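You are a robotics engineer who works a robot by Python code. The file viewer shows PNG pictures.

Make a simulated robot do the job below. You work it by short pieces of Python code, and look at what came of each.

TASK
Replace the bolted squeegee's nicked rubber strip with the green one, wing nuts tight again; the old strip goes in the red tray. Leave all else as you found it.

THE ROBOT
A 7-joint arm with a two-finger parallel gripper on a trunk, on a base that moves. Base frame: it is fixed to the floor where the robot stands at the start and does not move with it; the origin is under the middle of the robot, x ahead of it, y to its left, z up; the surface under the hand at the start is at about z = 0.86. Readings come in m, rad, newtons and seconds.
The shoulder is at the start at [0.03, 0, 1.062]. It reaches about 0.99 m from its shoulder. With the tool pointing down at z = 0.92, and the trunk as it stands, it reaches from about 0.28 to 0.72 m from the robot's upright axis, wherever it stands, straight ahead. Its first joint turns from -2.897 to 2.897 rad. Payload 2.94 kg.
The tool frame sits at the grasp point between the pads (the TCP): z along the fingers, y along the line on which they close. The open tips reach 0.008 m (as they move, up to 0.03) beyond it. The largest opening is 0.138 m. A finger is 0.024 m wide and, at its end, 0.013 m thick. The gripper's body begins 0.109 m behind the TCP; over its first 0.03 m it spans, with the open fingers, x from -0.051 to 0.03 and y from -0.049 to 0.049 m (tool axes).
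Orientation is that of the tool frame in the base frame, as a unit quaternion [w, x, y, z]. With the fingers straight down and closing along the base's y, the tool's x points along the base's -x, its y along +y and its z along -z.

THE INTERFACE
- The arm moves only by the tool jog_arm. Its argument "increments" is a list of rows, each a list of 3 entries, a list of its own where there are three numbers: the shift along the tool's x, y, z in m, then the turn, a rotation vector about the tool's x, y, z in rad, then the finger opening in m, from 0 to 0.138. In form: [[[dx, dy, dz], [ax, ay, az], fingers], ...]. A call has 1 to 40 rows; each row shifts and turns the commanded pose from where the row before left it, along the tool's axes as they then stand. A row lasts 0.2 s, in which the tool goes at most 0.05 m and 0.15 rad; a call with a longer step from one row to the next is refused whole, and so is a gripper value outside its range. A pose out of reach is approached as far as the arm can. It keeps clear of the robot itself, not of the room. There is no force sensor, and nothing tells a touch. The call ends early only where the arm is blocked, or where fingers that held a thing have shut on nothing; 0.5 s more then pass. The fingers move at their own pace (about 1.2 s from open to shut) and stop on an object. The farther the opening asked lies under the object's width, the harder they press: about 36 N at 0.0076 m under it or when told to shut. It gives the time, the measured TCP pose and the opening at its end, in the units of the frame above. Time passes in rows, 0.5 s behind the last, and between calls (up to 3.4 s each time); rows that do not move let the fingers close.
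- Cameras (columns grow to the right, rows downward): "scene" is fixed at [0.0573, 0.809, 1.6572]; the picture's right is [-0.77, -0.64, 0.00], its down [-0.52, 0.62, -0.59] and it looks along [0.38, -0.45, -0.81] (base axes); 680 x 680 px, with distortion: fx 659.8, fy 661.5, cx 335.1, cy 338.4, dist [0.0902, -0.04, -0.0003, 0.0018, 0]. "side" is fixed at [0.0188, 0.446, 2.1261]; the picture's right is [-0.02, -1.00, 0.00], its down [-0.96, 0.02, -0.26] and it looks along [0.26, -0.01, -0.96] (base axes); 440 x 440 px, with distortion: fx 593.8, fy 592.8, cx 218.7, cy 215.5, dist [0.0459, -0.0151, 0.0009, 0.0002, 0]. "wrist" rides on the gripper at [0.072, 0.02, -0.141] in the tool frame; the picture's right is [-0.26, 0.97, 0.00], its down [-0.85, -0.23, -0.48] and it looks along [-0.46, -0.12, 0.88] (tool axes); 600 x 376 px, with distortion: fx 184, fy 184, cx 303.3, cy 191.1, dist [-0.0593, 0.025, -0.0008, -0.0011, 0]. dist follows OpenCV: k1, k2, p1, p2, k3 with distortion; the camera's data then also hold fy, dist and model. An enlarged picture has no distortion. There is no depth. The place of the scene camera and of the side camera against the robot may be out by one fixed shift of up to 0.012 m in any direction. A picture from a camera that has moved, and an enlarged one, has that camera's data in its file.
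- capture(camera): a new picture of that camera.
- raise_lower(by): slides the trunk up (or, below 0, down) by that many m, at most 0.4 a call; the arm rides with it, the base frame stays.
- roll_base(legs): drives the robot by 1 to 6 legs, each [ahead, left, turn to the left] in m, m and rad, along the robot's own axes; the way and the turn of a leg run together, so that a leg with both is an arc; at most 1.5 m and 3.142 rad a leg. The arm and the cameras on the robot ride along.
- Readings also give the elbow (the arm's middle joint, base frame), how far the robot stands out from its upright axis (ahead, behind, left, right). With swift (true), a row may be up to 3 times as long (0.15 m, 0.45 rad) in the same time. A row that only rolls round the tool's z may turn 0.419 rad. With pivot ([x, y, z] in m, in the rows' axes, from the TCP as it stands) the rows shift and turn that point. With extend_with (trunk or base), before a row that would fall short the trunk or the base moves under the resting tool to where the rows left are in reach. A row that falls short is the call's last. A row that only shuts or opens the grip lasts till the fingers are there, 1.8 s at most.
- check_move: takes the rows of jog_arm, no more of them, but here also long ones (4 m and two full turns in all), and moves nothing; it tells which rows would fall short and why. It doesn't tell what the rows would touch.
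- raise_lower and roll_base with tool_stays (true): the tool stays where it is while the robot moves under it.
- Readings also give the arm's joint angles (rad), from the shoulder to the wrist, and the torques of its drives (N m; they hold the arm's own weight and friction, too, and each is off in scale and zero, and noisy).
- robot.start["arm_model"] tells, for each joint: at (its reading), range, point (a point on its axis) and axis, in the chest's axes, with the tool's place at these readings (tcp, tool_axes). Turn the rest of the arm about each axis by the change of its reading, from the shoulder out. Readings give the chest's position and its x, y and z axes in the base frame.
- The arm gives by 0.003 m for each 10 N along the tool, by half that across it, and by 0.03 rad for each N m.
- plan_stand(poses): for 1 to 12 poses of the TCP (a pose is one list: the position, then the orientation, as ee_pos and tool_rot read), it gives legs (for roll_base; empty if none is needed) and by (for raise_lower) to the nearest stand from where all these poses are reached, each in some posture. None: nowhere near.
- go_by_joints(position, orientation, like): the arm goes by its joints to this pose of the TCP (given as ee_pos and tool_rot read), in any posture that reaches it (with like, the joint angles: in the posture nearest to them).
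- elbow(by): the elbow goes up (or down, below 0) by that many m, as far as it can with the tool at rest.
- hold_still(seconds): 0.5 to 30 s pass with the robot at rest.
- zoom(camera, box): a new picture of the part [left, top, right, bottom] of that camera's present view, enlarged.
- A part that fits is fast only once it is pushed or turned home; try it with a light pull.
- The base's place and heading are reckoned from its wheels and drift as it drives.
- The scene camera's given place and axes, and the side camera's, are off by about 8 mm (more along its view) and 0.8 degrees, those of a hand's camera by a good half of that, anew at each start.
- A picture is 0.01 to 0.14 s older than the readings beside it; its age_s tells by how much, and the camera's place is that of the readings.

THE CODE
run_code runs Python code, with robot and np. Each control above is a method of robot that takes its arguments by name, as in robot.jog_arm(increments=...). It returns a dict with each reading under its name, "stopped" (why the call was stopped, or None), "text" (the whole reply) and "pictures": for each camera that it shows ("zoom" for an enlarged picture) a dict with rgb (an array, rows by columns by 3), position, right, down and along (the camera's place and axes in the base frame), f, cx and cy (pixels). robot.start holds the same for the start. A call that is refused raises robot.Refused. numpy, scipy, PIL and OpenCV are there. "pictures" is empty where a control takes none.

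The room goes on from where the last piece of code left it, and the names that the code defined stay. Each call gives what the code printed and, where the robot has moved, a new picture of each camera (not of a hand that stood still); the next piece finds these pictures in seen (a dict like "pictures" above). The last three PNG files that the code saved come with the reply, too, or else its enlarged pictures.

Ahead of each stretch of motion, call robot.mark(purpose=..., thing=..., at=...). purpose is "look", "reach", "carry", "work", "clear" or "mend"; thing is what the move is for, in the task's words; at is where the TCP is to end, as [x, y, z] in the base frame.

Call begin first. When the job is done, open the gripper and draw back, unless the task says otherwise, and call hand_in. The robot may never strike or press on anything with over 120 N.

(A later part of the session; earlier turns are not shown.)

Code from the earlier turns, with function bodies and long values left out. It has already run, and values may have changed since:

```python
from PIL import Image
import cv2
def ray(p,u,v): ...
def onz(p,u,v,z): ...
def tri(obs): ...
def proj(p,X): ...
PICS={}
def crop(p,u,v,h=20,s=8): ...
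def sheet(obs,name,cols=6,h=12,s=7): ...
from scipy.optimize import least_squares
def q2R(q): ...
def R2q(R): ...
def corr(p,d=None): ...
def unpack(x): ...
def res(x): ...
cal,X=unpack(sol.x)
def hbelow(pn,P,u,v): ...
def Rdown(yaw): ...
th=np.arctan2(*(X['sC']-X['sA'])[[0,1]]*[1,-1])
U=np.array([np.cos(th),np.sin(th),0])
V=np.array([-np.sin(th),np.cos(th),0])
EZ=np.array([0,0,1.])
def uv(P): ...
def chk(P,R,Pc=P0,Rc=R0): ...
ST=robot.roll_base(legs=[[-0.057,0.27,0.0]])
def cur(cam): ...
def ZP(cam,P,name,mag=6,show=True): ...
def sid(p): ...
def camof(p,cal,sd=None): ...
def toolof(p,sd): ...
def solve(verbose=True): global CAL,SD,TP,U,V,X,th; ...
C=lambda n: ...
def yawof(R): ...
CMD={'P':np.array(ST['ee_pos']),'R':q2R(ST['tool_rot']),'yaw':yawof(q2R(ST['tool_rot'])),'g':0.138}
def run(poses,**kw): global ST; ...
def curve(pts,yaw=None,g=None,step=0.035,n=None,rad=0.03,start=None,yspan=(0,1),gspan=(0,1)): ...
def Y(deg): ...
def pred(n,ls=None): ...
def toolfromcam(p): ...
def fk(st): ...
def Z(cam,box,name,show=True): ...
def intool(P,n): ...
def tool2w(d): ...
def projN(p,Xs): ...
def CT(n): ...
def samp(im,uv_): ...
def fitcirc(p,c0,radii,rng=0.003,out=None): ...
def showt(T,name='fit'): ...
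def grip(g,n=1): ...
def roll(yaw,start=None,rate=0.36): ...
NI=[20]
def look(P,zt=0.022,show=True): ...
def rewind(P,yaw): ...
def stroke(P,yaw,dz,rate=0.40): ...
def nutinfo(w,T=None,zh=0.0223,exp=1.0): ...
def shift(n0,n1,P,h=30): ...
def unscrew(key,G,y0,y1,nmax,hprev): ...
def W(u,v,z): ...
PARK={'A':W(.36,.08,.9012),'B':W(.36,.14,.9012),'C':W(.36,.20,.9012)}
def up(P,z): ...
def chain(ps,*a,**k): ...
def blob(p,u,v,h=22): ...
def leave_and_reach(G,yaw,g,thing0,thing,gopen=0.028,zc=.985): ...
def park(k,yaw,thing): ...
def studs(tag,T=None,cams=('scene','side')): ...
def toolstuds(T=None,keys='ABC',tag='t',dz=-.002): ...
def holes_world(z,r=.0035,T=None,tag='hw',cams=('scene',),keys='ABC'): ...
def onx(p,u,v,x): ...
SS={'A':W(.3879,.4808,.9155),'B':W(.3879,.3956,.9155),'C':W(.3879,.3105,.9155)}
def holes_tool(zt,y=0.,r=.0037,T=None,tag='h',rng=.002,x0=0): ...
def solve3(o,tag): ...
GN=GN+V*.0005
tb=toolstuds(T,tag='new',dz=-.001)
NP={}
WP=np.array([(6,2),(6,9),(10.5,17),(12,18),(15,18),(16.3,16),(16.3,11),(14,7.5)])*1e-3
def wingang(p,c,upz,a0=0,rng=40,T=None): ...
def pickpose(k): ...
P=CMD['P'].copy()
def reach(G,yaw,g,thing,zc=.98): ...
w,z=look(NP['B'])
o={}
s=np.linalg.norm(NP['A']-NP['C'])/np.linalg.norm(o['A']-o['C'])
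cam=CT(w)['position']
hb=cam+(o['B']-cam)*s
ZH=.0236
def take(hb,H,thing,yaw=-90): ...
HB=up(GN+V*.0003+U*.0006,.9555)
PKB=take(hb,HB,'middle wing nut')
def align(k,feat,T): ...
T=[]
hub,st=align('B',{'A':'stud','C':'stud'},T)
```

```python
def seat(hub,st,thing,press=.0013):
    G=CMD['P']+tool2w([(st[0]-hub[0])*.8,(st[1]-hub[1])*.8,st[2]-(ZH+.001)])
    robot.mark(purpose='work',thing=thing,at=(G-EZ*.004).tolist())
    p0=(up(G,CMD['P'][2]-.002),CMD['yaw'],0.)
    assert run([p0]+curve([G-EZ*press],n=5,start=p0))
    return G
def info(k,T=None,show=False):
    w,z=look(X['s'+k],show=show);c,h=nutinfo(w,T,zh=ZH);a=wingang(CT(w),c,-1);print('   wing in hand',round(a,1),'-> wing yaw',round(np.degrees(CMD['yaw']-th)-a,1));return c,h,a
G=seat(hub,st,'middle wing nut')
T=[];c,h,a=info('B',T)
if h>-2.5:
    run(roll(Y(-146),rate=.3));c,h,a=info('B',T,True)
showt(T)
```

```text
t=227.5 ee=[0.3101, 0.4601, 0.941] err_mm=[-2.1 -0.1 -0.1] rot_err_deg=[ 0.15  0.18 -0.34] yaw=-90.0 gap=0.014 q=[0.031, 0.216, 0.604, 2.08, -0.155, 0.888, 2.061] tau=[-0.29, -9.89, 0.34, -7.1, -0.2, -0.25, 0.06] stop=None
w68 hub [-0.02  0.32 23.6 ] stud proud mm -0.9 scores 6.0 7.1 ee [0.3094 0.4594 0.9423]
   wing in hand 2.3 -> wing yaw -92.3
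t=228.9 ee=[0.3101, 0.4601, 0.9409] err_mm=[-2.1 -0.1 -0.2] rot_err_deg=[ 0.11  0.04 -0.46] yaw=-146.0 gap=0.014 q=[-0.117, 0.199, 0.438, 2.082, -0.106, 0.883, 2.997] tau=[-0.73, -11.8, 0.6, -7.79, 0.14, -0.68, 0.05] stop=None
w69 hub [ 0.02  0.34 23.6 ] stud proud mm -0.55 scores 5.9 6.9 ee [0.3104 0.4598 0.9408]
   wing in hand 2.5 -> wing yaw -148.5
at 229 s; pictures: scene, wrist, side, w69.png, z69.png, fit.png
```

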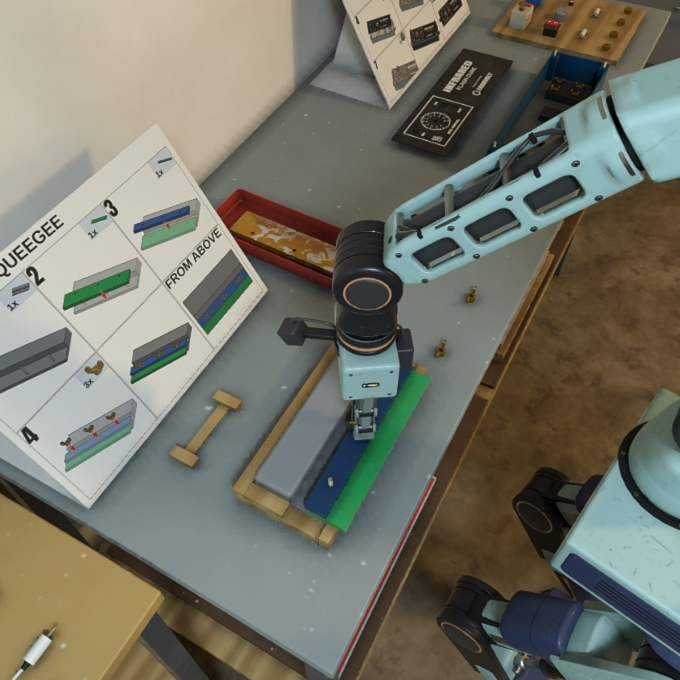

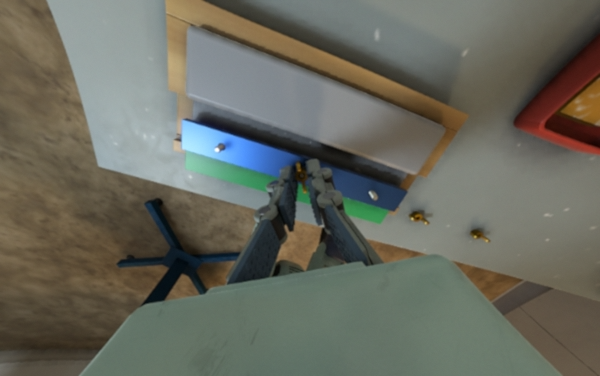

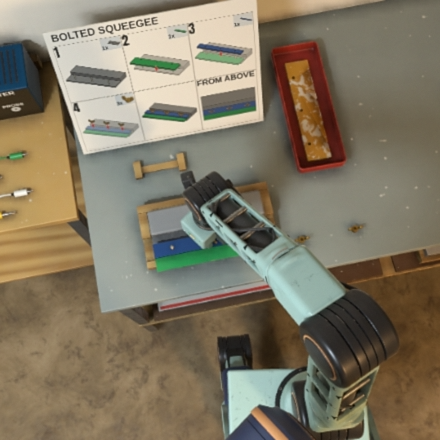

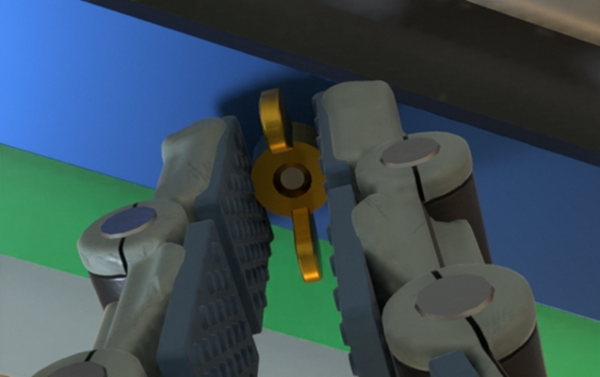

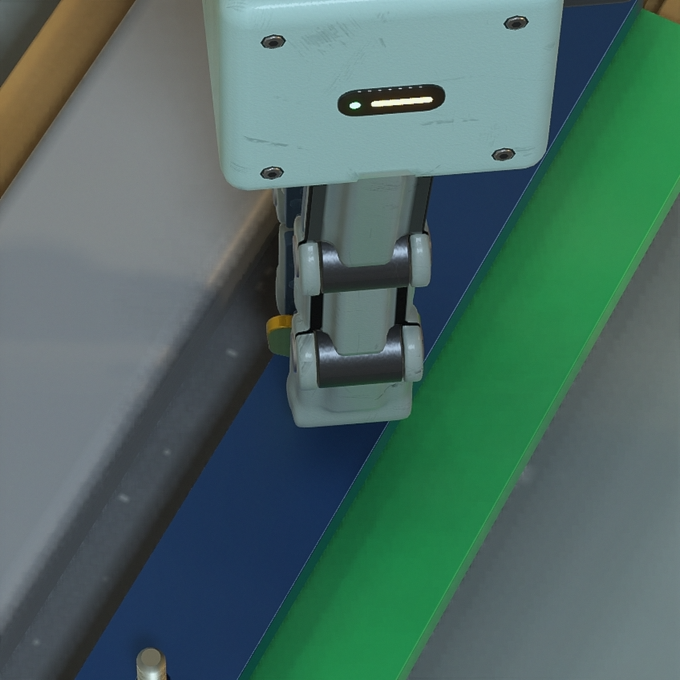

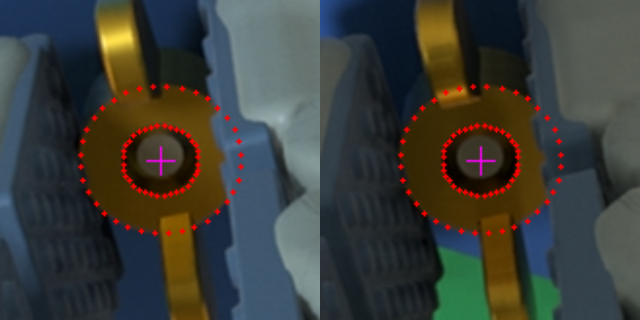

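```python
def screw(k,G,y0,y1,dz0,dz=-.0013,T=None,rate=.40,show=False):
    assert rewind(G+EZ*dz0,Y(y0))
    c,h,a=info(k)
    assert np.hypot(c[0],c[1])<.002 and abs(a)<12
    G=CMD['P']+tool2w([c[0]*.5,(c[1]-.0003)*.5,0])
    assert stroke(G,Y(y1),dz,rate=rate)
    c,h,a=info(k,T,show)
    return G,h,a
T=[];dz0=-.0003
for i in range(3):
    hp=h;G,h,a=screw('B',G,212,-148,dz0,T=T,show=i==2);dz0=-.001
    if abs(h-hp-1)>.45 or abs(a)>6: print('unexpected');break
showt(T)
```

```text
t=233.3 ee=[0.3105, 0.4596, 0.9407] err_mm=[-1.7 -0.6 -1.4] rot_err_deg=[ 0.15 -0.07 -0.1 ] yaw=212.0 gap=0.0441 q=[0.637, 0.871, 1.606, 2.082, -0.925, 1.274, -2.519] tau=[-0.44, -12.22, 6.78, -6.04, -0.04, -0.09, 0.04] stop=None
w70 hub [ 0.04 -0.39 23.6 ] stud proud mm -0.65 scores 6.4 7.1 ee [0.3113 0.4587 0.9406]
   wing in hand 0.8 -> wing yaw 211.2
t=238.8 ee=[0.31, 0.4608, 0.9394] err_mm=[-2.   0.3 -1.4] rot_err_deg=[ 0.11  0.04 -0.46] yaw=-148.0 gap=0.0142 q=[-0.199, 0.194, 0.344, 2.084, -0.082, 0.874, 3.004] tau=[-0.24, -12.65, 0.7, -6.36, 0.08, 0.45, -0.02] stop=None
w71 hub [-0.51  0.28 23.6 ] stud proud mm 0.35 scores 5.4 6.5 ee [0.31   0.4603 0.9398]
   wing in hand -0.2 -> wing yaw -147.8
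t=243.6 ee=[0.3099, 0.4606, 0.9394] err_mm=[-2.1  0.1 -1.7] rot_err_deg=[ 0.08 -0.21 -0.21] yaw=212.0 gap=0.0442 q=[0.628, 0.688, 1.487, 2.084, -0.777, 1.131, -2.642] tau=[0.5, -10.43, 5.95, -6.33, -0.15, 0.09, -0.02] stop=None
w72 hub [-0.36  0.21 23.6 ] stud proud mm 0.4 scores 6.1 6.0 ee [0.3096 0.4584 0.9399]
   wing in hand -0.2 -> wing yaw 212.2
t=249.0 ee=[0.3112, 0.4605, 0.9389] err_mm=[-0.6  0.1 -0.9] rot_err_deg=[ 0.08 -0.21 -0.32] yaw=-148.0 gap=0.0141 q=[-0.246, 0.19, 0.295, 2.086, -0.073, 0.873, 2.998] tau=[-0.18, -13.08, -0.02, -7.67, -0.02, 0.03, 0.0] stop=None
w73 hub [-0.26  0.3  23.6 ] stud proud mm 1.3 scores 5.8 5.7 ee [0.3113 0.4585 0.9387]
   wing in hand -0.2 -> wing yaw -147.8
t=253.6 ee=[0.3097, 0.4596, 0.9394] err_mm=[-2.1 -0.8 -0.7] rot_err_deg=[ 0.    0.   -0.06] yaw=212.0 gap=0.044 q=[0.625, 0.667, 1.473, 2.086, -0.757, 1.117, -2.66] tau=[-0.08, -10.64, 5.59, -6.64, -0.09, 0.04, -0.01] stop=None
w74 hub [ 0.02  0.71 23.6 ] stud proud mm 1.25 scores 6.6 5.3 ee [0.3103 0.4592 0.9391]
   wing in hand 0.2 -> wing yaw 211.8
t=259.0 ee=[0.3106, 0.4621, 0.937] err_mm=[-1.4  1.9 -1.8] rot_err_deg=[-0.17 -0.19 -0.46] yaw=-148.0 gap=0.0141 q=[-0.257, 0.194, 0.286, 2.087, -0.075, 0.869, 3.0] tau=[0.2, -12.93, 0.3, -7.58, 0.16, -0.07, -0.02] stop=None
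w75 hub [-0.38  0.21 23.6 ] stud proud mm 2.0 scores 6.0 6.1 ee [0.3103 0.459  0.937 ]
   wing in hand -0.8 -> wing yaw -147.2
at 259 s; pictures: scene, wrist, side, w75.png, z75.png, fit.png
```

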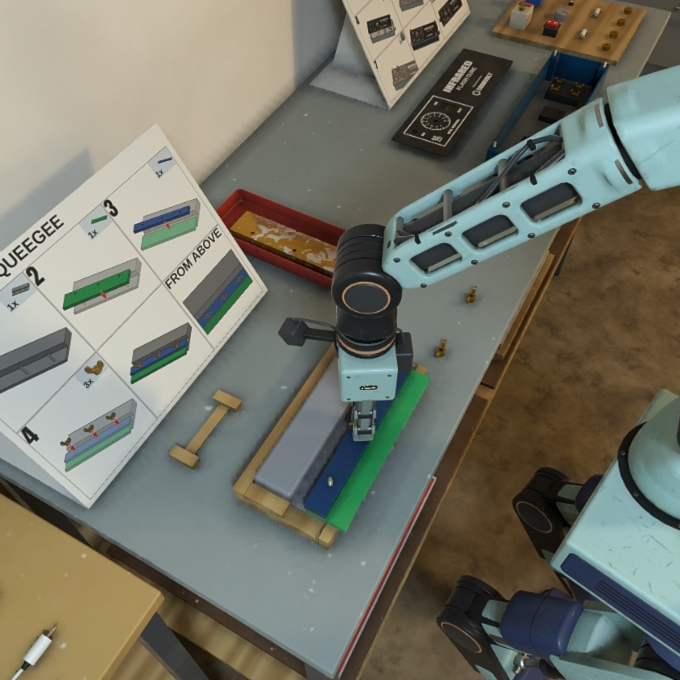

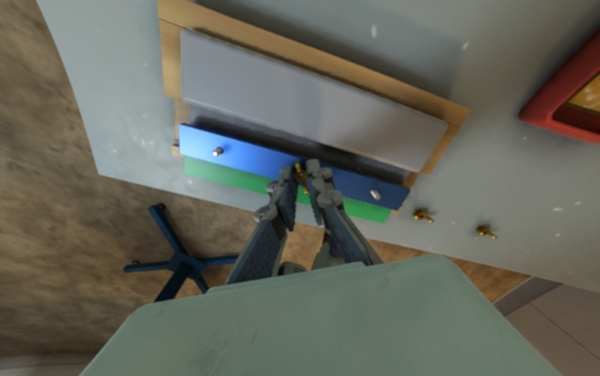

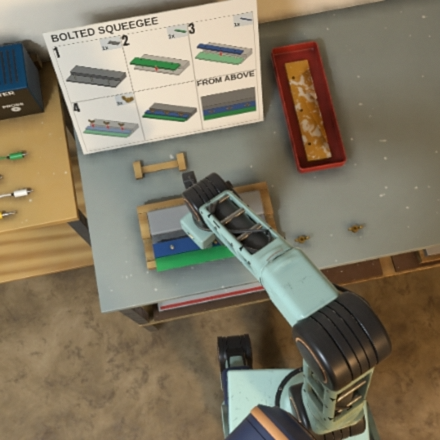

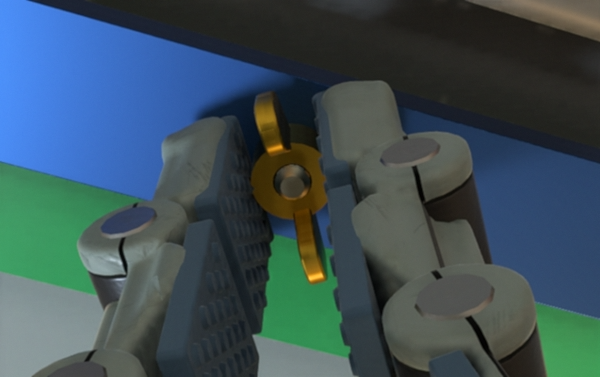

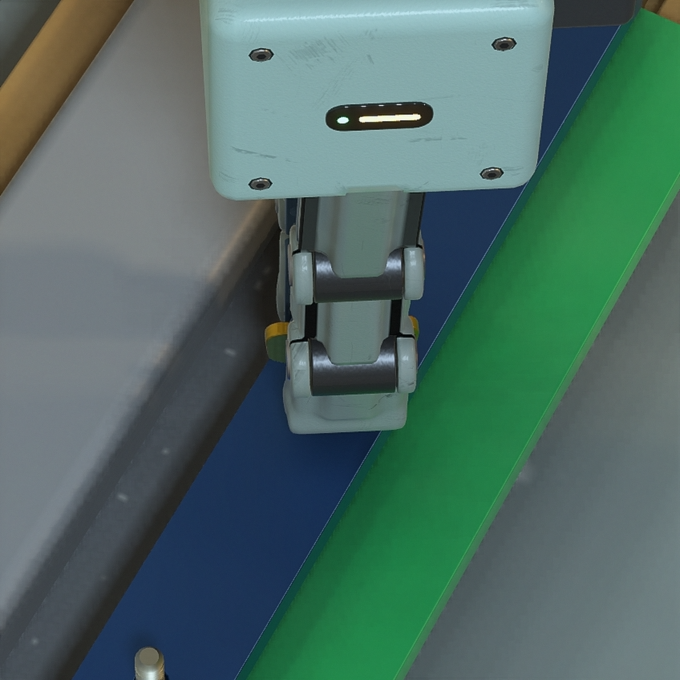

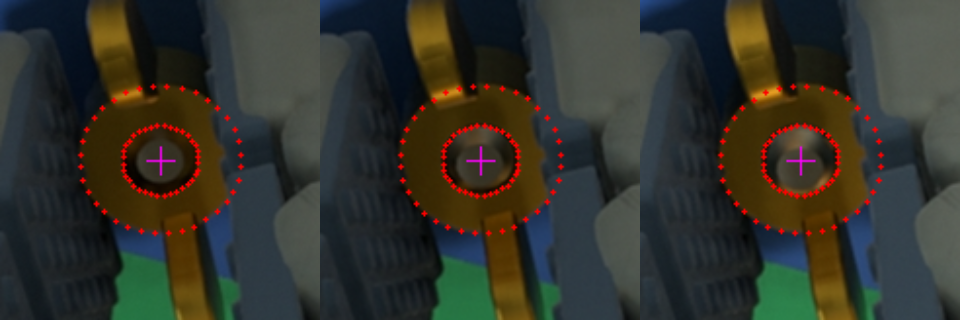

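```python
T=[]
G,h,a=screw('B',G,212,-55,-.001,dz=-.001,T=T,rate=.36)
def tight(): return abs(ST['joint torques'][6])>.25 or a<-5
for y in (-80,-95,-110):
    if tight(): break
    run(curve([CMD['P']],yaw=Y(y)));c,h,a=info('B',T)
for n in (f'w{NI[0]}',f'z{NI[0]}'): Image.fromarray(PICS[n]['rgb']).save(n+'.png')
showt(T)
```

```text
t=263.6 ee=[0.3114, 0.4602, 0.9377] err_mm=[-0.6 -0.  -1.4] rot_err_deg=[-0.07 -0.15 -0.32] yaw=212.0 gap=0.0441 q=[0.621, 0.665, 1.468, 2.084, -0.756, 1.114, -2.66] tau=[-0.03, -10.8, 5.55, -6.45, -0.07, 0.04, -0.02] stop=None
w76 hub [-0.51  0.21 23.6 ] stud proud mm 1.85 scores 6.6 5.6 ee [0.3105 0.4603 0.938 ]
   wing in hand -0.7 -> wing yaw 212.7
t=268.2 ee=[0.311, 0.4603, 0.9359] err_mm=[-0.8  0.2 -2.2] rot_err_deg=[ 0.02 -0.26 -0.69] yaw=-55.0 gap=0.0139 q=[-0.049, 0.211, 0.518, 2.091, -0.141, 0.869, 1.445] tau=[-0.27, -12.32, 0.34, -6.36, 0.02, 0.74, 0.01] stop=None
w77 hub [-0.3  0.3 23.6] stud proud mm 2.7 scores 6.0 6.6 ee [0.3107 0.4608 0.9369]
   wing in hand -1.0 -> wing yaw -54.0
t=269.5 ee=[0.3111, 0.4602, 0.9358] err_mm=[-0.7  0.1 -2.3] rot_err_deg=[ 0.09 -0.07 -0.36] yaw=-80.0 gap=0.0139 q=[-0.105, 0.206, 0.45, 2.089, -0.115, 0.867, 1.845] tau=[-0.32, -12.74, 0.42, -7.33, 0.08, -0.07, 0.13] stop=None
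w78 hub [-0.21  0.38 23.6 ] stud proud mm 3.05 scores 6.0 5.9 ee [0.3101 0.4596 0.9366]
   wing in hand -1.0 -> wing yaw -79.0
t=270.4 ee=[0.311, 0.4602, 0.9358] err_mm=[-0.8  0.1 -2.3] rot_err_deg=[ 0.16  0.01 -0.46] yaw=-95.0 gap=0.0139 q=[-0.141, 0.202, 0.408, 2.089, -0.103, 0.866, 2.1] tau=[-0.12, -12.62, 0.13, -7.7, 0.14, 0.07, 0.09] stop=None
w79 hub [-0.15  0.24 23.6 ] stud proud mm 2.9 scores 5.5 5.3 ee [0.3095 0.4582 0.9362]
   wing in hand -6.0 -> wing yaw -89.0
at 270 s; pictures: scene, wrist, side, w79.png, z79.png, fit.png
```

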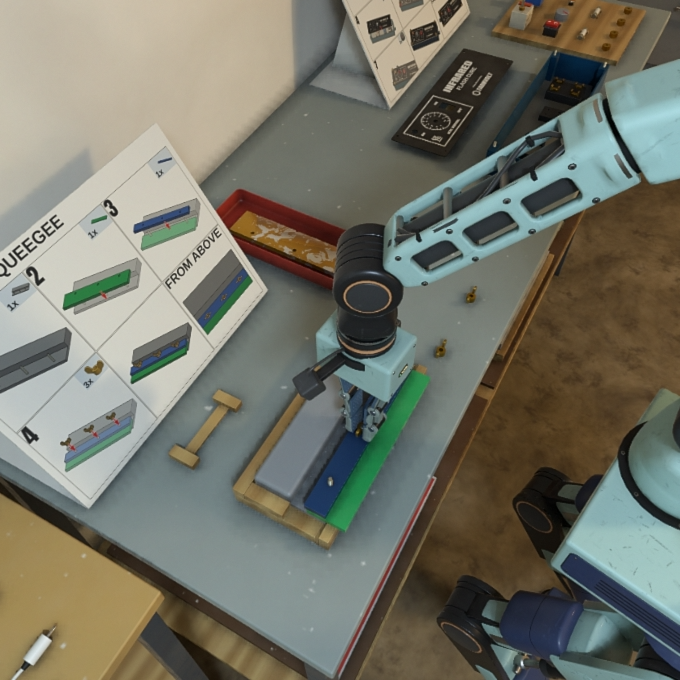

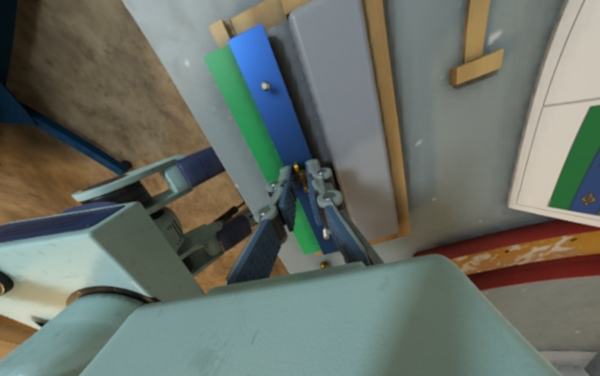

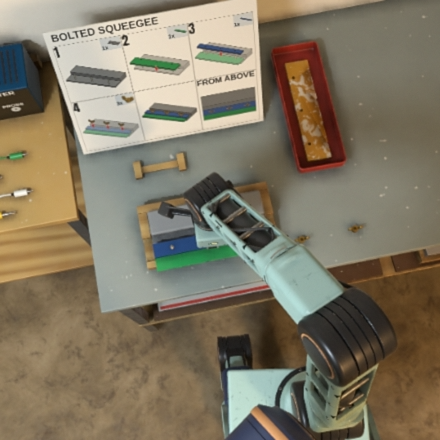

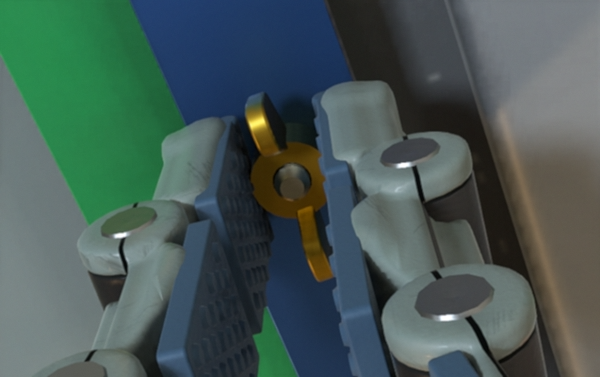

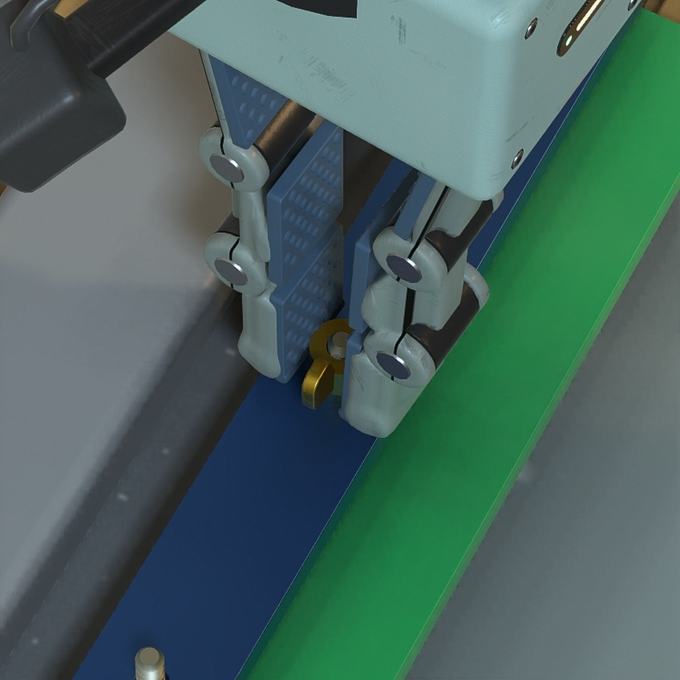

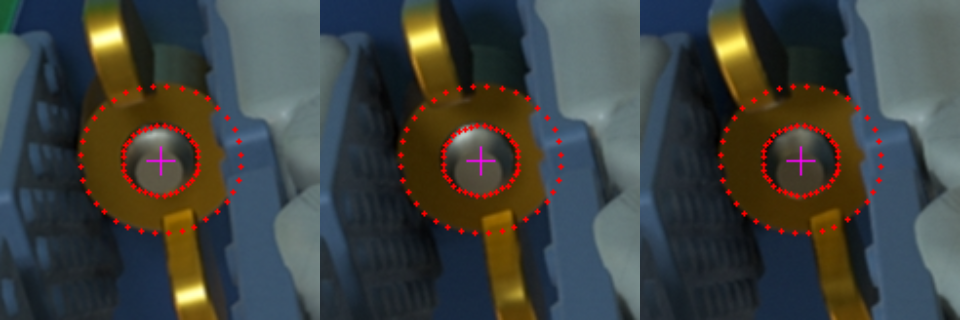

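```python
T=[];run(curve([CMD['P']],yaw=Y(-107)));c,h,a=info('B',T,True);wingang(CT(f'w{NI[0]}'),c,-1,T=T);showt(T)
```

```text
t=271.1 ee=[0.3109, 0.46, 0.9357] err_mm=[-0.9 -0.1 -2.4] rot_err_deg=[ 0.16 -0.01 -0.38] yaw=-107.0 gap=0.0132 q=[-0.169, 0.201, 0.377, 2.091, -0.094, 0.866, 2.299] tau=[-0.15, -12.99, 0.28, -7.57, 0.07, -0.02, 0.02] stop=None
w80 hub [-0.    0.24 23.6 ] stud proud mm 2.9 scores 5.2 5.5 ee [0.3093 0.4598 0.9363]
   wing in hand -18.0 -> wing yaw -89.0
at 271 s; pictures: scene, wrist, side, w80.png, z80.png, fit.png
```

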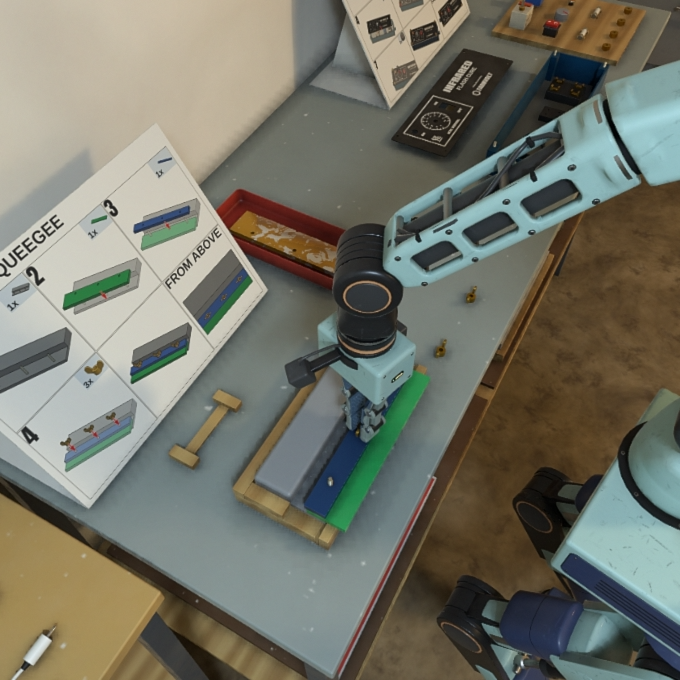

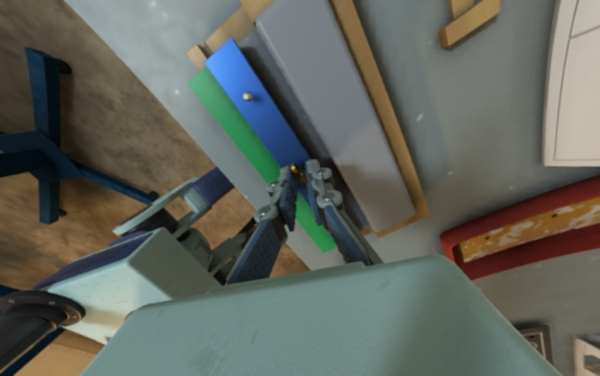

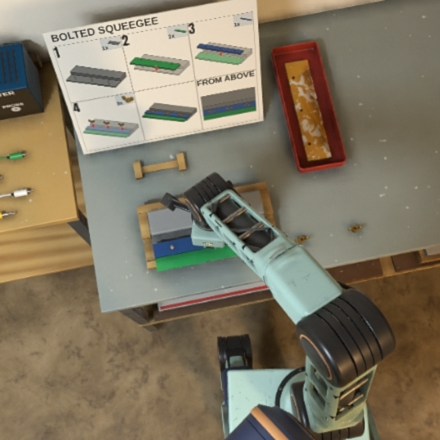

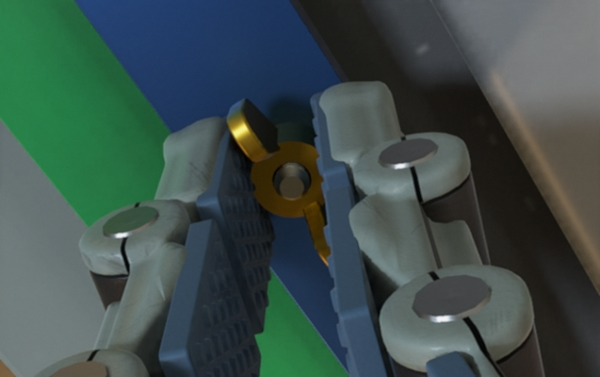

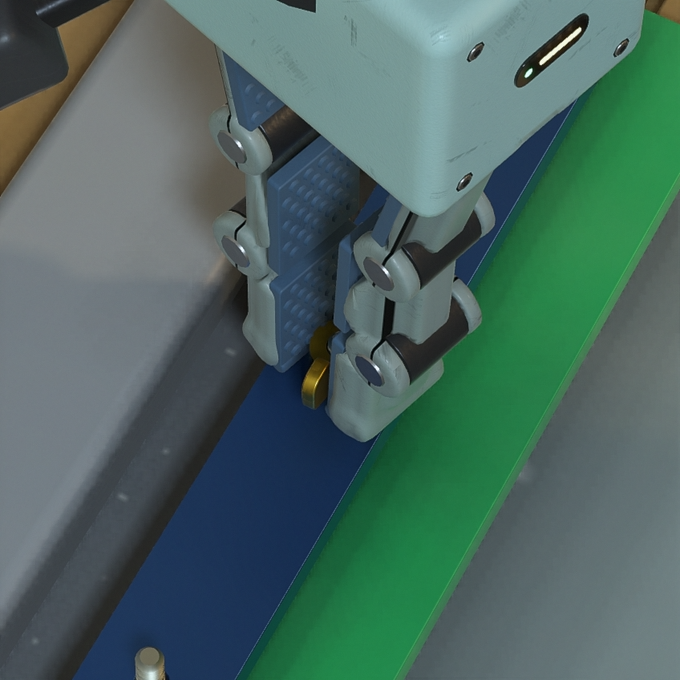

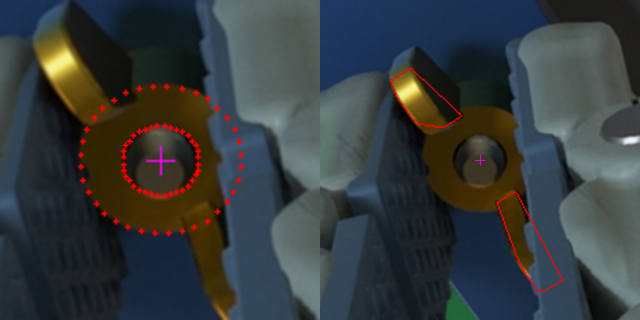

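```python
def pull_release(k,G,thing):
    run(curve([G+EZ*.0012],n=2));c,h,a=info(k)
    assert h>2.5
    robot.mark(purpose='clear',thing=thing,at=(CMD['P']+EZ*.03).tolist())
    run([(CMD['P'],CMD['yaw'],.032)])
GFIN={'B':G.copy()}
pull_release('B',G,'middle wing nut')
def pick_look(k):
    T=[];w,z=look(NP[k],show=False);hb=fitcirc(CT(w),[0,0,ZH],[.007,.0033],out=T)[0];print('hub',hb*1e3,wingang(CT(w),hb,-1,T=T));return hb,T
reach(PKB+NP['A']-NP['B'],Y(-90),.030,'left wing nut')
hb,T=pick_look('A')
def worldnut(k,n=None,T=None,cam='scene'):
    if n is None: n='f'+k+cam;ZP(cam,X['s'+k],n,show=False)
    c,s=fitcirc(C(n),SS[k]-EZ*.0032,[.007,.0033]);a=wingang(C(n),c,1,a0=np.degrees(th)+90,T=T)
    print(k,n,uv(c),'wing vs bar',round(a-np.degrees(th)-90,1));return c
worldnut('B','zB',T);cB=worldnut('B',T=T);worldnut('B','sBs');worldnut('B',cam='side')
S_=studs('c',cams=('scene',));showt(T)
```

```text
t=272.1 ee=[0.3104, 0.4598, 0.9378] err_mm=[-1.4 -0.3 -2.5] rot_err_deg=[ 0.01  0.16 -0.3 ] yaw=-107.0 gap=0.0132 q=[-0.169, 0.199, 0.377, 2.084, -0.093, 0.876, 2.297] tau=[0.01, -15.12, 0.89, -10.02, 0.09, -0.17, -0.14] stop=None
w81 hub [ 0.04  0.28 23.6 ] stud proud mm 2.8 scores 5.3 5.6 ee [0.3107 0.4592 0.9388]
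   wing in hand -18.3 -> wing yaw -88.7
t=273.5 ee=[0.31, 0.4595, 0.9394] err_mm=[-1.8 -0.6 -0.9] rot_err_deg=[ 0.01  0.16 -0.3 ] yaw=-107.0 gap=0.0324 q=[-0.171, 0.199, 0.377, 2.086, -0.093, 0.876, 2.299] tau=[-0.12, -12.39, 0.53, -7.51, -0.09, -0.03, 0.05] stop=None
t=277.5 ee=[0.3376, 0.143, 0.8901] err_mm=[-4.2 -1.  -2.6] rot_err_deg=[ 0.01 -0.16 -0.59] yaw=-90.0 gap=0.0292 q=[0.367, 0.262, 0.04, 2.152, -0.014, 0.724, 1.087] tau=[0.04, -13.36, -0.18, -6.66, -0.01, -0.08, -0.05] stop=None
hub [ 0.47  0.51 23.6 ] 0.516516133723728
B zB [0.3883 0.3952 0.9123] wing vs bar 1.0
B fBscene [0.3883 0.3952 0.9123] wing vs bar 2.3
B sBs [0.3884 0.395  0.9123] wing vs bar 0.5
B fBside [0.3883 0.3951 0.9123] wing vs bar 1.5
A [array([0.3881, 0.4805, 0.9155])]
B [array([0.3883, 0.3953, 0.9155])]
C [array([0.3886, 0.3101, 0.9155])]
at 277 s; pictures: scene, wrist, side, fit.png
```

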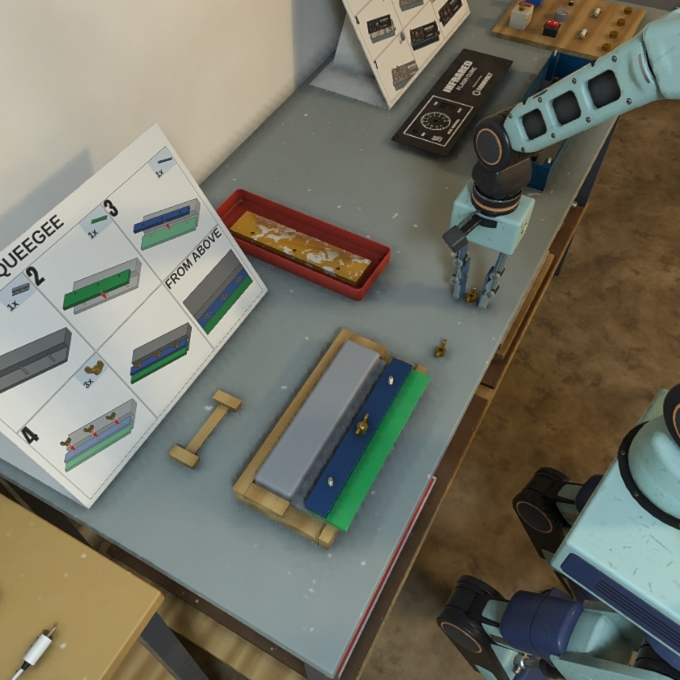

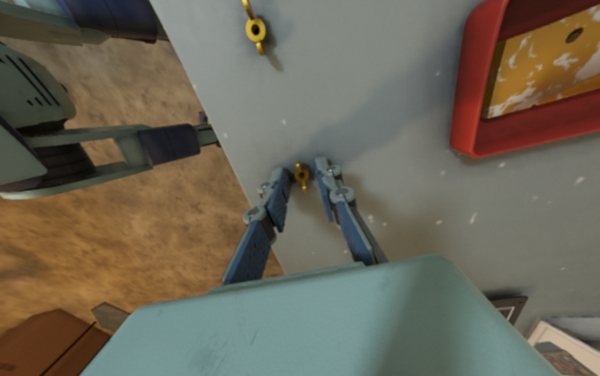

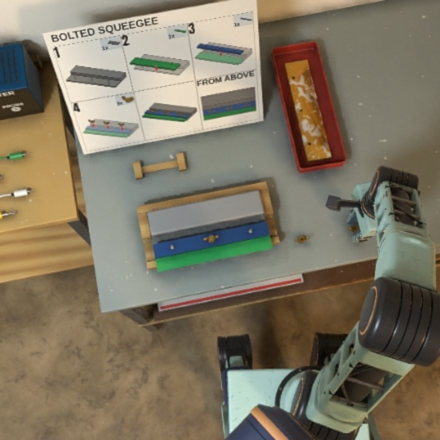

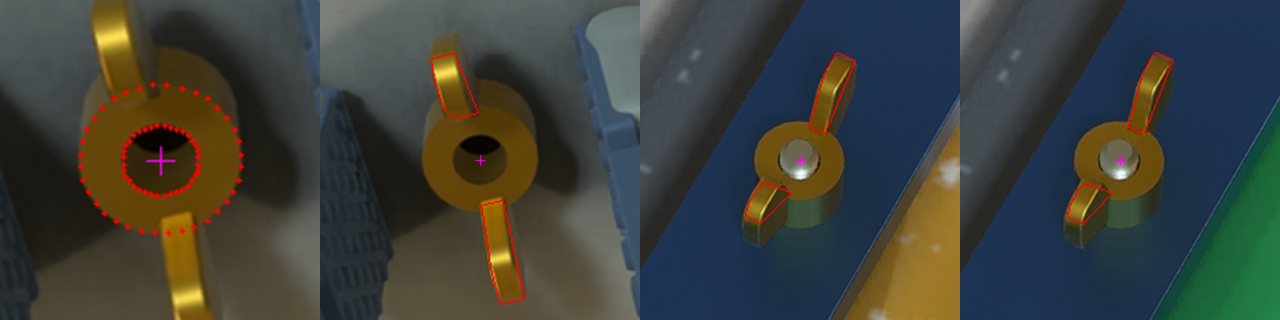

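```python
SS=S_
HA=up(GFIN['B']+SS['A']-SS['B']+np.array([.0002,.0002,0]),.9555)
PKA=take(hb,HA,'left wing nut')
T=[];hub,st=align('A',{'B':'hub','C':'stud'},T);showt(T)
```

```text
t=278.6 ee=[0.338, 0.1433, 0.89] err_mm=[-4.  -1.1 -2.7] rot_err_deg=[ 0.01 -0.16 -0.59] yaw=-90.0 gap=0.014 q=[0.367, 0.262, 0.04, 2.152, -0.014, 0.724, 1.089] tau=[0.3, -13.96, -0.05, -6.83, 0.0, -0.01, -0.01] stop=None
t=283.3 ee=[0.2954, 0.5443, 0.9531] err_mm=[-0.9  0.3 -2.4] rot_err_deg=[ 0.09 -0.07 -0.27] yaw=-90.0 gap=0.014 q=[-0.304, 0.274, 0.461, 1.948, -0.147, 0.953, 2.232] tau=[-0.14, -14.27, 0.9, -7.76, -0.03, -0.08, -0.04] stop=None
hub [ 0.02  0.28 23.6 ] stud [-0.03 -2.   36.46] zs guess 0.03670000000000004 wing 0.7 | scene: hub-stud (u,v) [ 0.76 -0.03 12.85]
at 283 s; pictures: scene, wrist, side, w83.png, z83.png, fit.png
```

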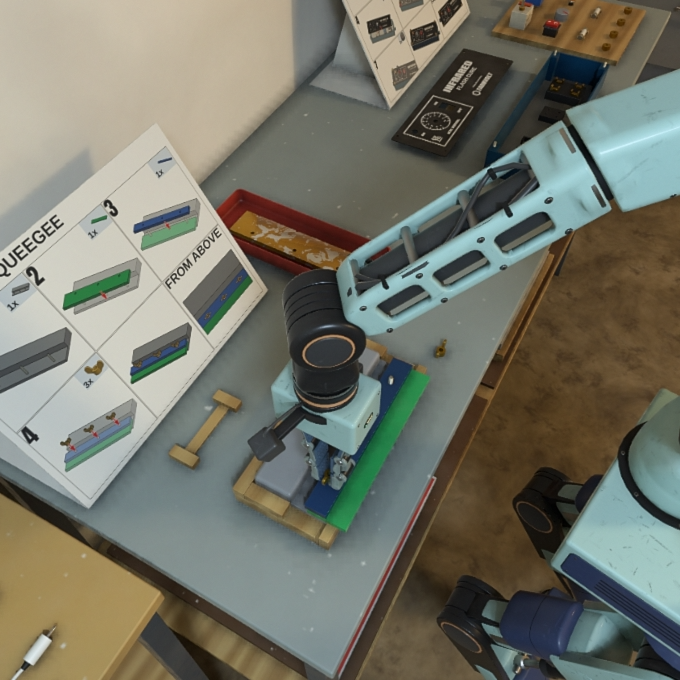

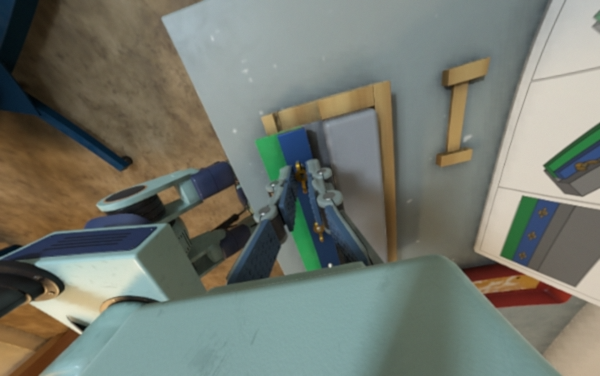

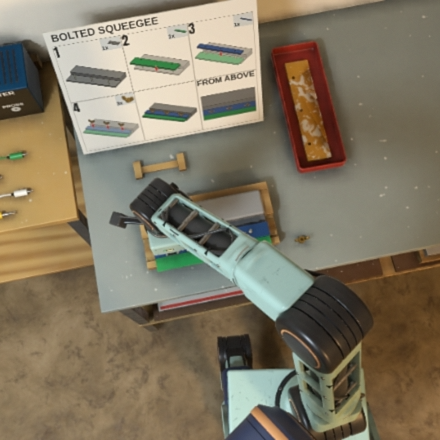

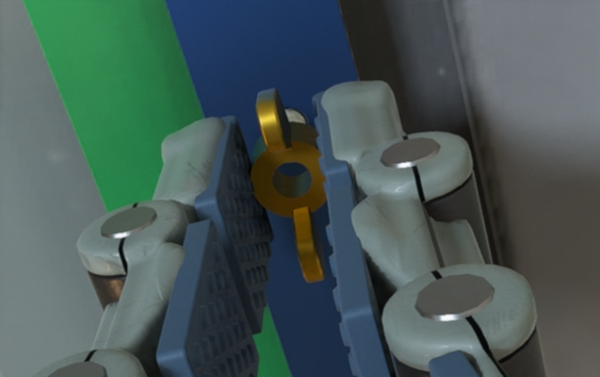

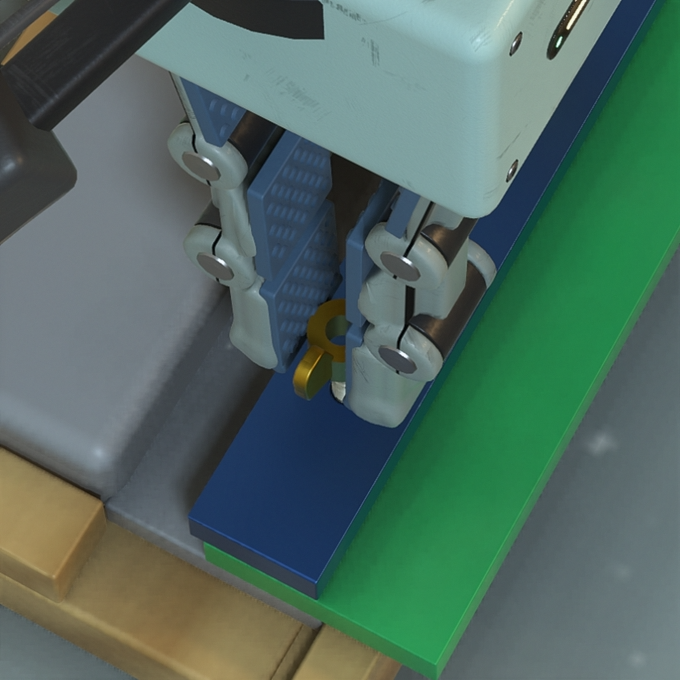

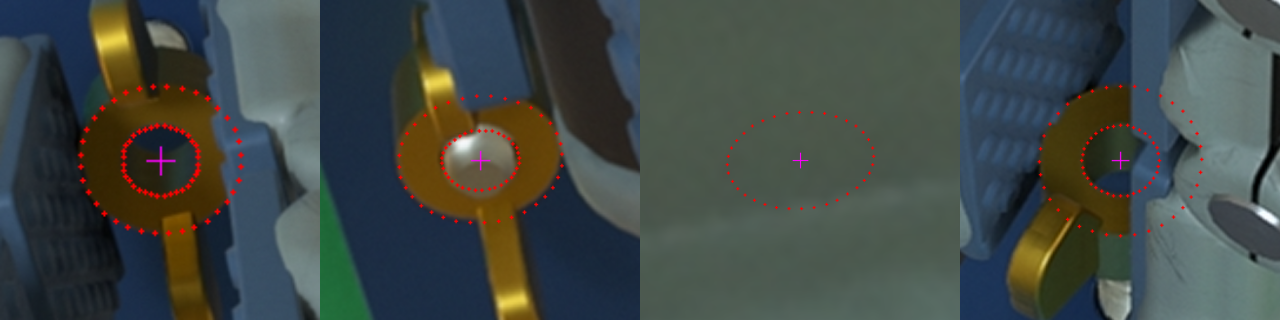

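```python
cb=fitcirc(CT('alB'),[-.0852,0,.0397],[.007,.0033])[0];cam=CT('alB')['position'];q=cam+(cb-cam)*(-.0853-cam[0])/(cb[0]-cam[0]);print(cb*1e3,q*1e3)
zs=float(np.clip(q[2]-.003,.036,.0378))
st=np.array([-.0002,-.00055,zs])
G=seat(hub,st,'left wing nut')
T=[];c,h,a=info('A',T)
if h>-2.5:
    run(roll(Y(-136),rate=.3));c,h,a=info('A',T,True)
showt(T)
```

```text
[-85.34   0.24  39.7 ] [-85.3      0.2452  39.6528]
t=284.7 ee=[0.2952, 0.5444, 0.9422] err_mm=[-0.5  0.7  0.1] rot_err_deg=[ 0.09 -0.07 -0.18] yaw=-90.0 gap=0.014 q=[-0.309, 0.29, 0.456, 1.967, -0.159, 0.918, 2.243] tau=[0.31, -13.9, 0.22, -7.16, -0.31, 0.08, -0.01] stop=None
w84 hub [ 0.06  0.26 23.6 ] stud proud mm -0.9 scores 5.8 6.6 ee [0.2939 0.5428 0.9407]
   wing in hand 0.7 -> wing yaw -90.7
t=285.9 ee=[0.2949, 0.5445, 0.9421] err_mm=[-0.8  0.8 -0. ] rot_err_deg=[-0.05 -0.15 -0.3 ] yaw=-136.0 gap=0.014 q=[-0.396, 0.279, 0.354, 1.969, -0.122, 0.913, 3.016] tau=[-0.08, -14.54, 0.28, -7.67, -0.29, -0.02, 0.06] stop=None
w85 hub [ 0.06  0.26 23.6 ] stud proud mm -0.75 scores 5.4 6.9 ee [0.2949 0.5439 0.9397]
   wing in hand 0.5 -> wing yaw -136.5
at 286 s; pictures: scene, wrist, side, w85.png, z85.png, fit.png
```

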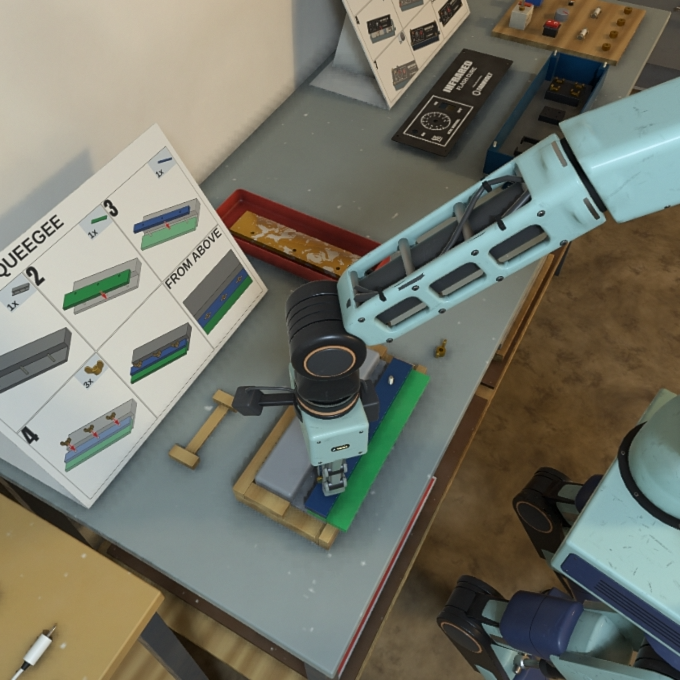

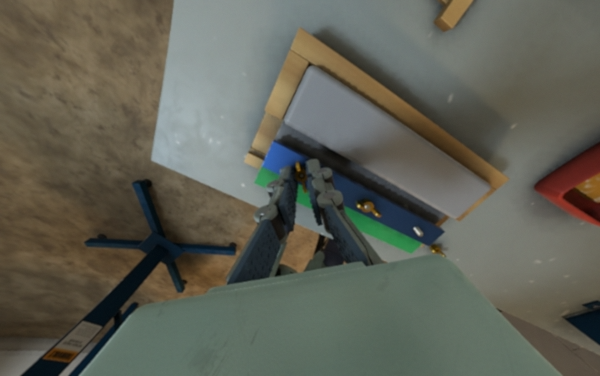

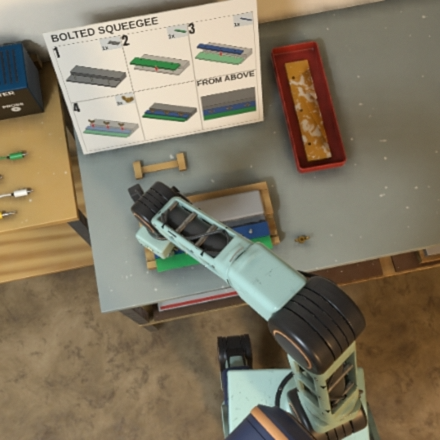

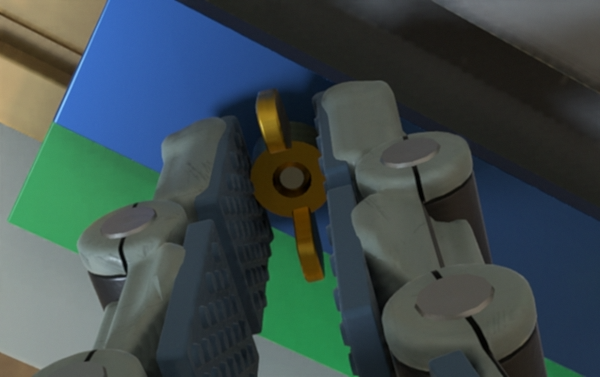

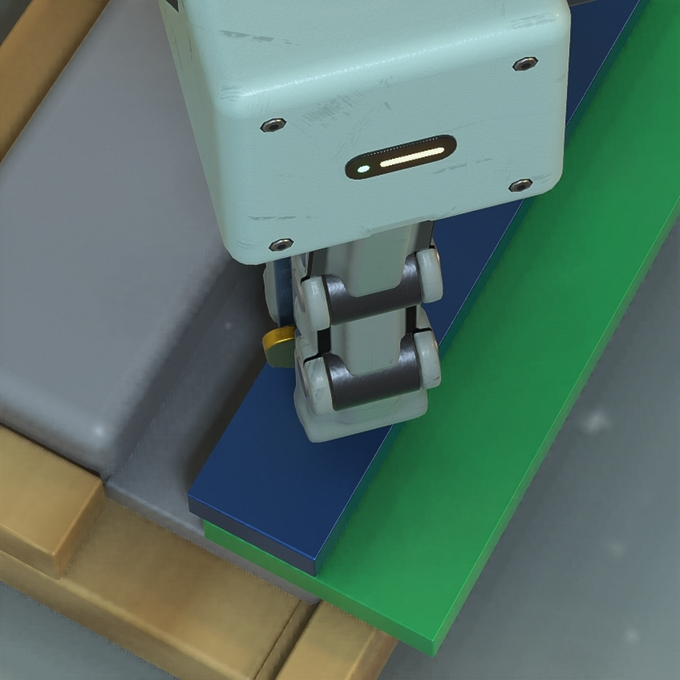

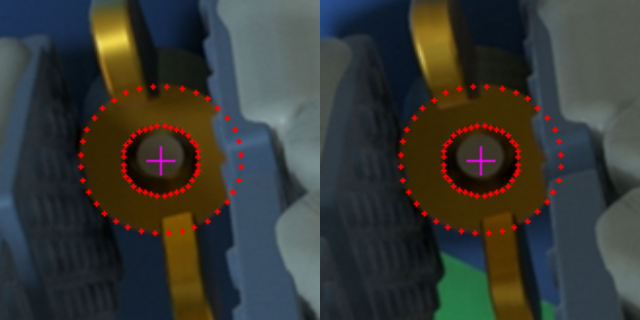

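```python
def screw_home(k,G,h,y0):
    T=[];dz0=-.0003
    for i in range(3):
        hp=h;G,h,a=screw(k,G,y0,y0-360,dz0);dz0=-.001
        assert abs(h-hp-1)<.45 and abs(a)<6,'unexpected'
    assert rewind(G+EZ*dz0,Y(y0))
    c,h,a=info(k);assert np.hypot(c[0],c[1])<.002 and abs(a)<12
    G=CMD['P']+tool2w([c[0]*.5,(c[1]-.0003)*.5,0]);y=CMD['yaw']
    ps=[(G,y,.024),(G,y,0.),(G-EZ*.0008,y-.12,0.)];ps+=roll(Y(-62),start=ps[-1],rate=.38)
    ps+=[(G-EZ*.001,Y(d),0.) for d in (-70,-77,-84,-90,-96,-101,-105)]
    assert run(ps);c,h,a=info(k,T,True);showt(T)
    return G,h,a
G,h,a=screw_home('A',G,h,224)
```

```text
t=290.6 ee=[0.2949, 0.5425, 0.9425] err_mm=[-0.8 -1.2 -0.6] rot_err_deg=[ 0.15 -0.05  0.11] yaw=224.0 gap=0.0439 q=[0.36, 0.922, 1.56, 1.967, -0.963, 1.325, -2.559] tau=[0.34, -13.27, 7.58, -5.65, 0.04, 0.03, -0.01] stop=None
w86 hub [ 0.53  0.51 23.6 ] stud proud mm -0.65 scores 7.4 8.2 ee [0.2946 0.5422 0.9424]
   wing in hand 1.0 -> wing yaw 223.0
t=295.7 ee=[0.2944, 0.5441, 0.9406] err_mm=[-1.6  0.2 -1.2] rot_err_deg=[ 0.26 -0.25 -0.25] yaw=-136.0 gap=0.014 q=[-0.454, 0.274, 0.286, 1.97, -0.098, 0.904, 2.993] tau=[0.37, -14.54, 0.21, -6.76, -0.06, 0.73, -0.04] stop=None
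w87 hub [-0.36  0.41 23.6 ] stud proud mm 0.25 scores 5.2 6.4 ee [0.2949 0.5432 0.9402]
   wing in hand -0.2 -> wing yaw -135.8
t=300.3 ee=[0.2951, 0.5432, 0.9392] err_mm=[-0.9 -0.7 -2.9] rot_err_deg=[ 0.05  0.15 -0.05] yaw=224.0 gap=0.0435 q=[0.356, 0.918, 1.55, 1.965, -0.96, 1.318, -2.562] tau=[-0.07, -13.43, 7.71, -5.73, -0.1, 0.05, -0.01] stop=None
w88 hub [ 0.09 -0.39 23.6 ] stud proud mm 0.3 scores 7.5 8.3 ee [0.2956 0.5423 0.941 ]
   wing in hand 0.2 -> wing yaw 223.8
t=305.3 ee=[0.2951, 0.5439, 0.939] err_mm=[-0.6 -0.2 -1.8] rot_err_deg=[ 0.15 -0.05 -0.56] yaw=-136.0 gap=0.014 q=[-0.447, 0.278, 0.295, 1.969, -0.098, 0.908, 2.998] tau=[-0.17, -14.39, 0.18, -6.58, -0.07, 0.61, 0.05] stop=None
w89 hub [-0.41  0.36 23.6 ] stud proud mm 1.3 scores 5.4 5.6 ee [0.2956 0.5433 0.9385]
   wing in hand -0.8 -> wing yaw -135.2
t=309.9 ee=[0.2952, 0.5439, 0.9388] err_mm=[-0.5 -0.2 -2.3] rot_err_deg=[ 0.05 -0.1  -0.05] yaw=224.0 gap=0.0435 q=[0.353, 0.916, 1.546, 1.969, -0.963, 1.314, -2.555] tau=[0.43, -14.13, 7.82, -5.74, 0.04, 0.07, 0.04] stop=None
w90 hub [-0.64  0.06 23.6 ] stud proud mm 1.3 scores 7.3 6.4 ee [0.2949 0.5435 0.9388]
   wing in hand -0.7 -> wing yaw 224.7
t=315.7 ee=[0.2955, 0.5441, 0.9382] err_mm=[ 0.1  0.2 -1.6] rot_err_deg=[ 0.2  0.1 -0.3] yaw=-136.0 gap=0.0139 q=[-0.452, 0.279, 0.29, 1.969, -0.098, 0.904, 2.995] tau=[-0.21, -12.81, 0.32, -5.82, 0.03, 0.84, 0.0] stop=None
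w91 hub [-0.26  0.36 23.6 ] stud proud mm 2.05 scores 5.4 5.6 ee [0.2942 0.5434 0.9389]
   wing in hand -1.5 -> wing yaw -134.5
t=320.3 ee=[0.2935, 0.5427, 0.9382] err_mm=[-1.9 -1.2 -1.9] rot_err_deg=[ 0.05 -0.1  -0.15] yaw=224.0 gap=0.0435 q=[0.358, 0.913, 1.543, 1.976, -0.962, 1.304, -2.557] tau=[0.06, -14.08, 7.28, -5.49, 0.0, -0.09, 0.03] stop=None
w92 hub [ 0.94  0.17 23.6 ] stud proud mm 2.55 scores 7.0 5.6 ee [0.2942 0.5431 0.9377]
   wing in hand -1.2 -> wing yaw 225.2
t=326.4 ee=[0.2944, 0.5432, 0.9367] err_mm=[-1.2 -1.1 -2.4] rot_err_deg=[ 0.    0.   -0.51] yaw=-105.0 gap=0.0135 q=[-0.389, 0.29, 0.363, 1.97, -0.127, 0.904, 2.484] tau=[-0.2, -14.8, 0.53, -7.66, -0.02, -0.1, 0.04] stop=None
w93 hub [ 0.04  0.26 23.6 ] stud proud mm 2.85 scores 5.5 5.8 ee [0.2934 0.543  0.9366]
   wing in hand -14.0 -> wing yaw -91.0
at 326 s; pictures: scene, wrist, side, w93.png, z93.png, fit.png
```

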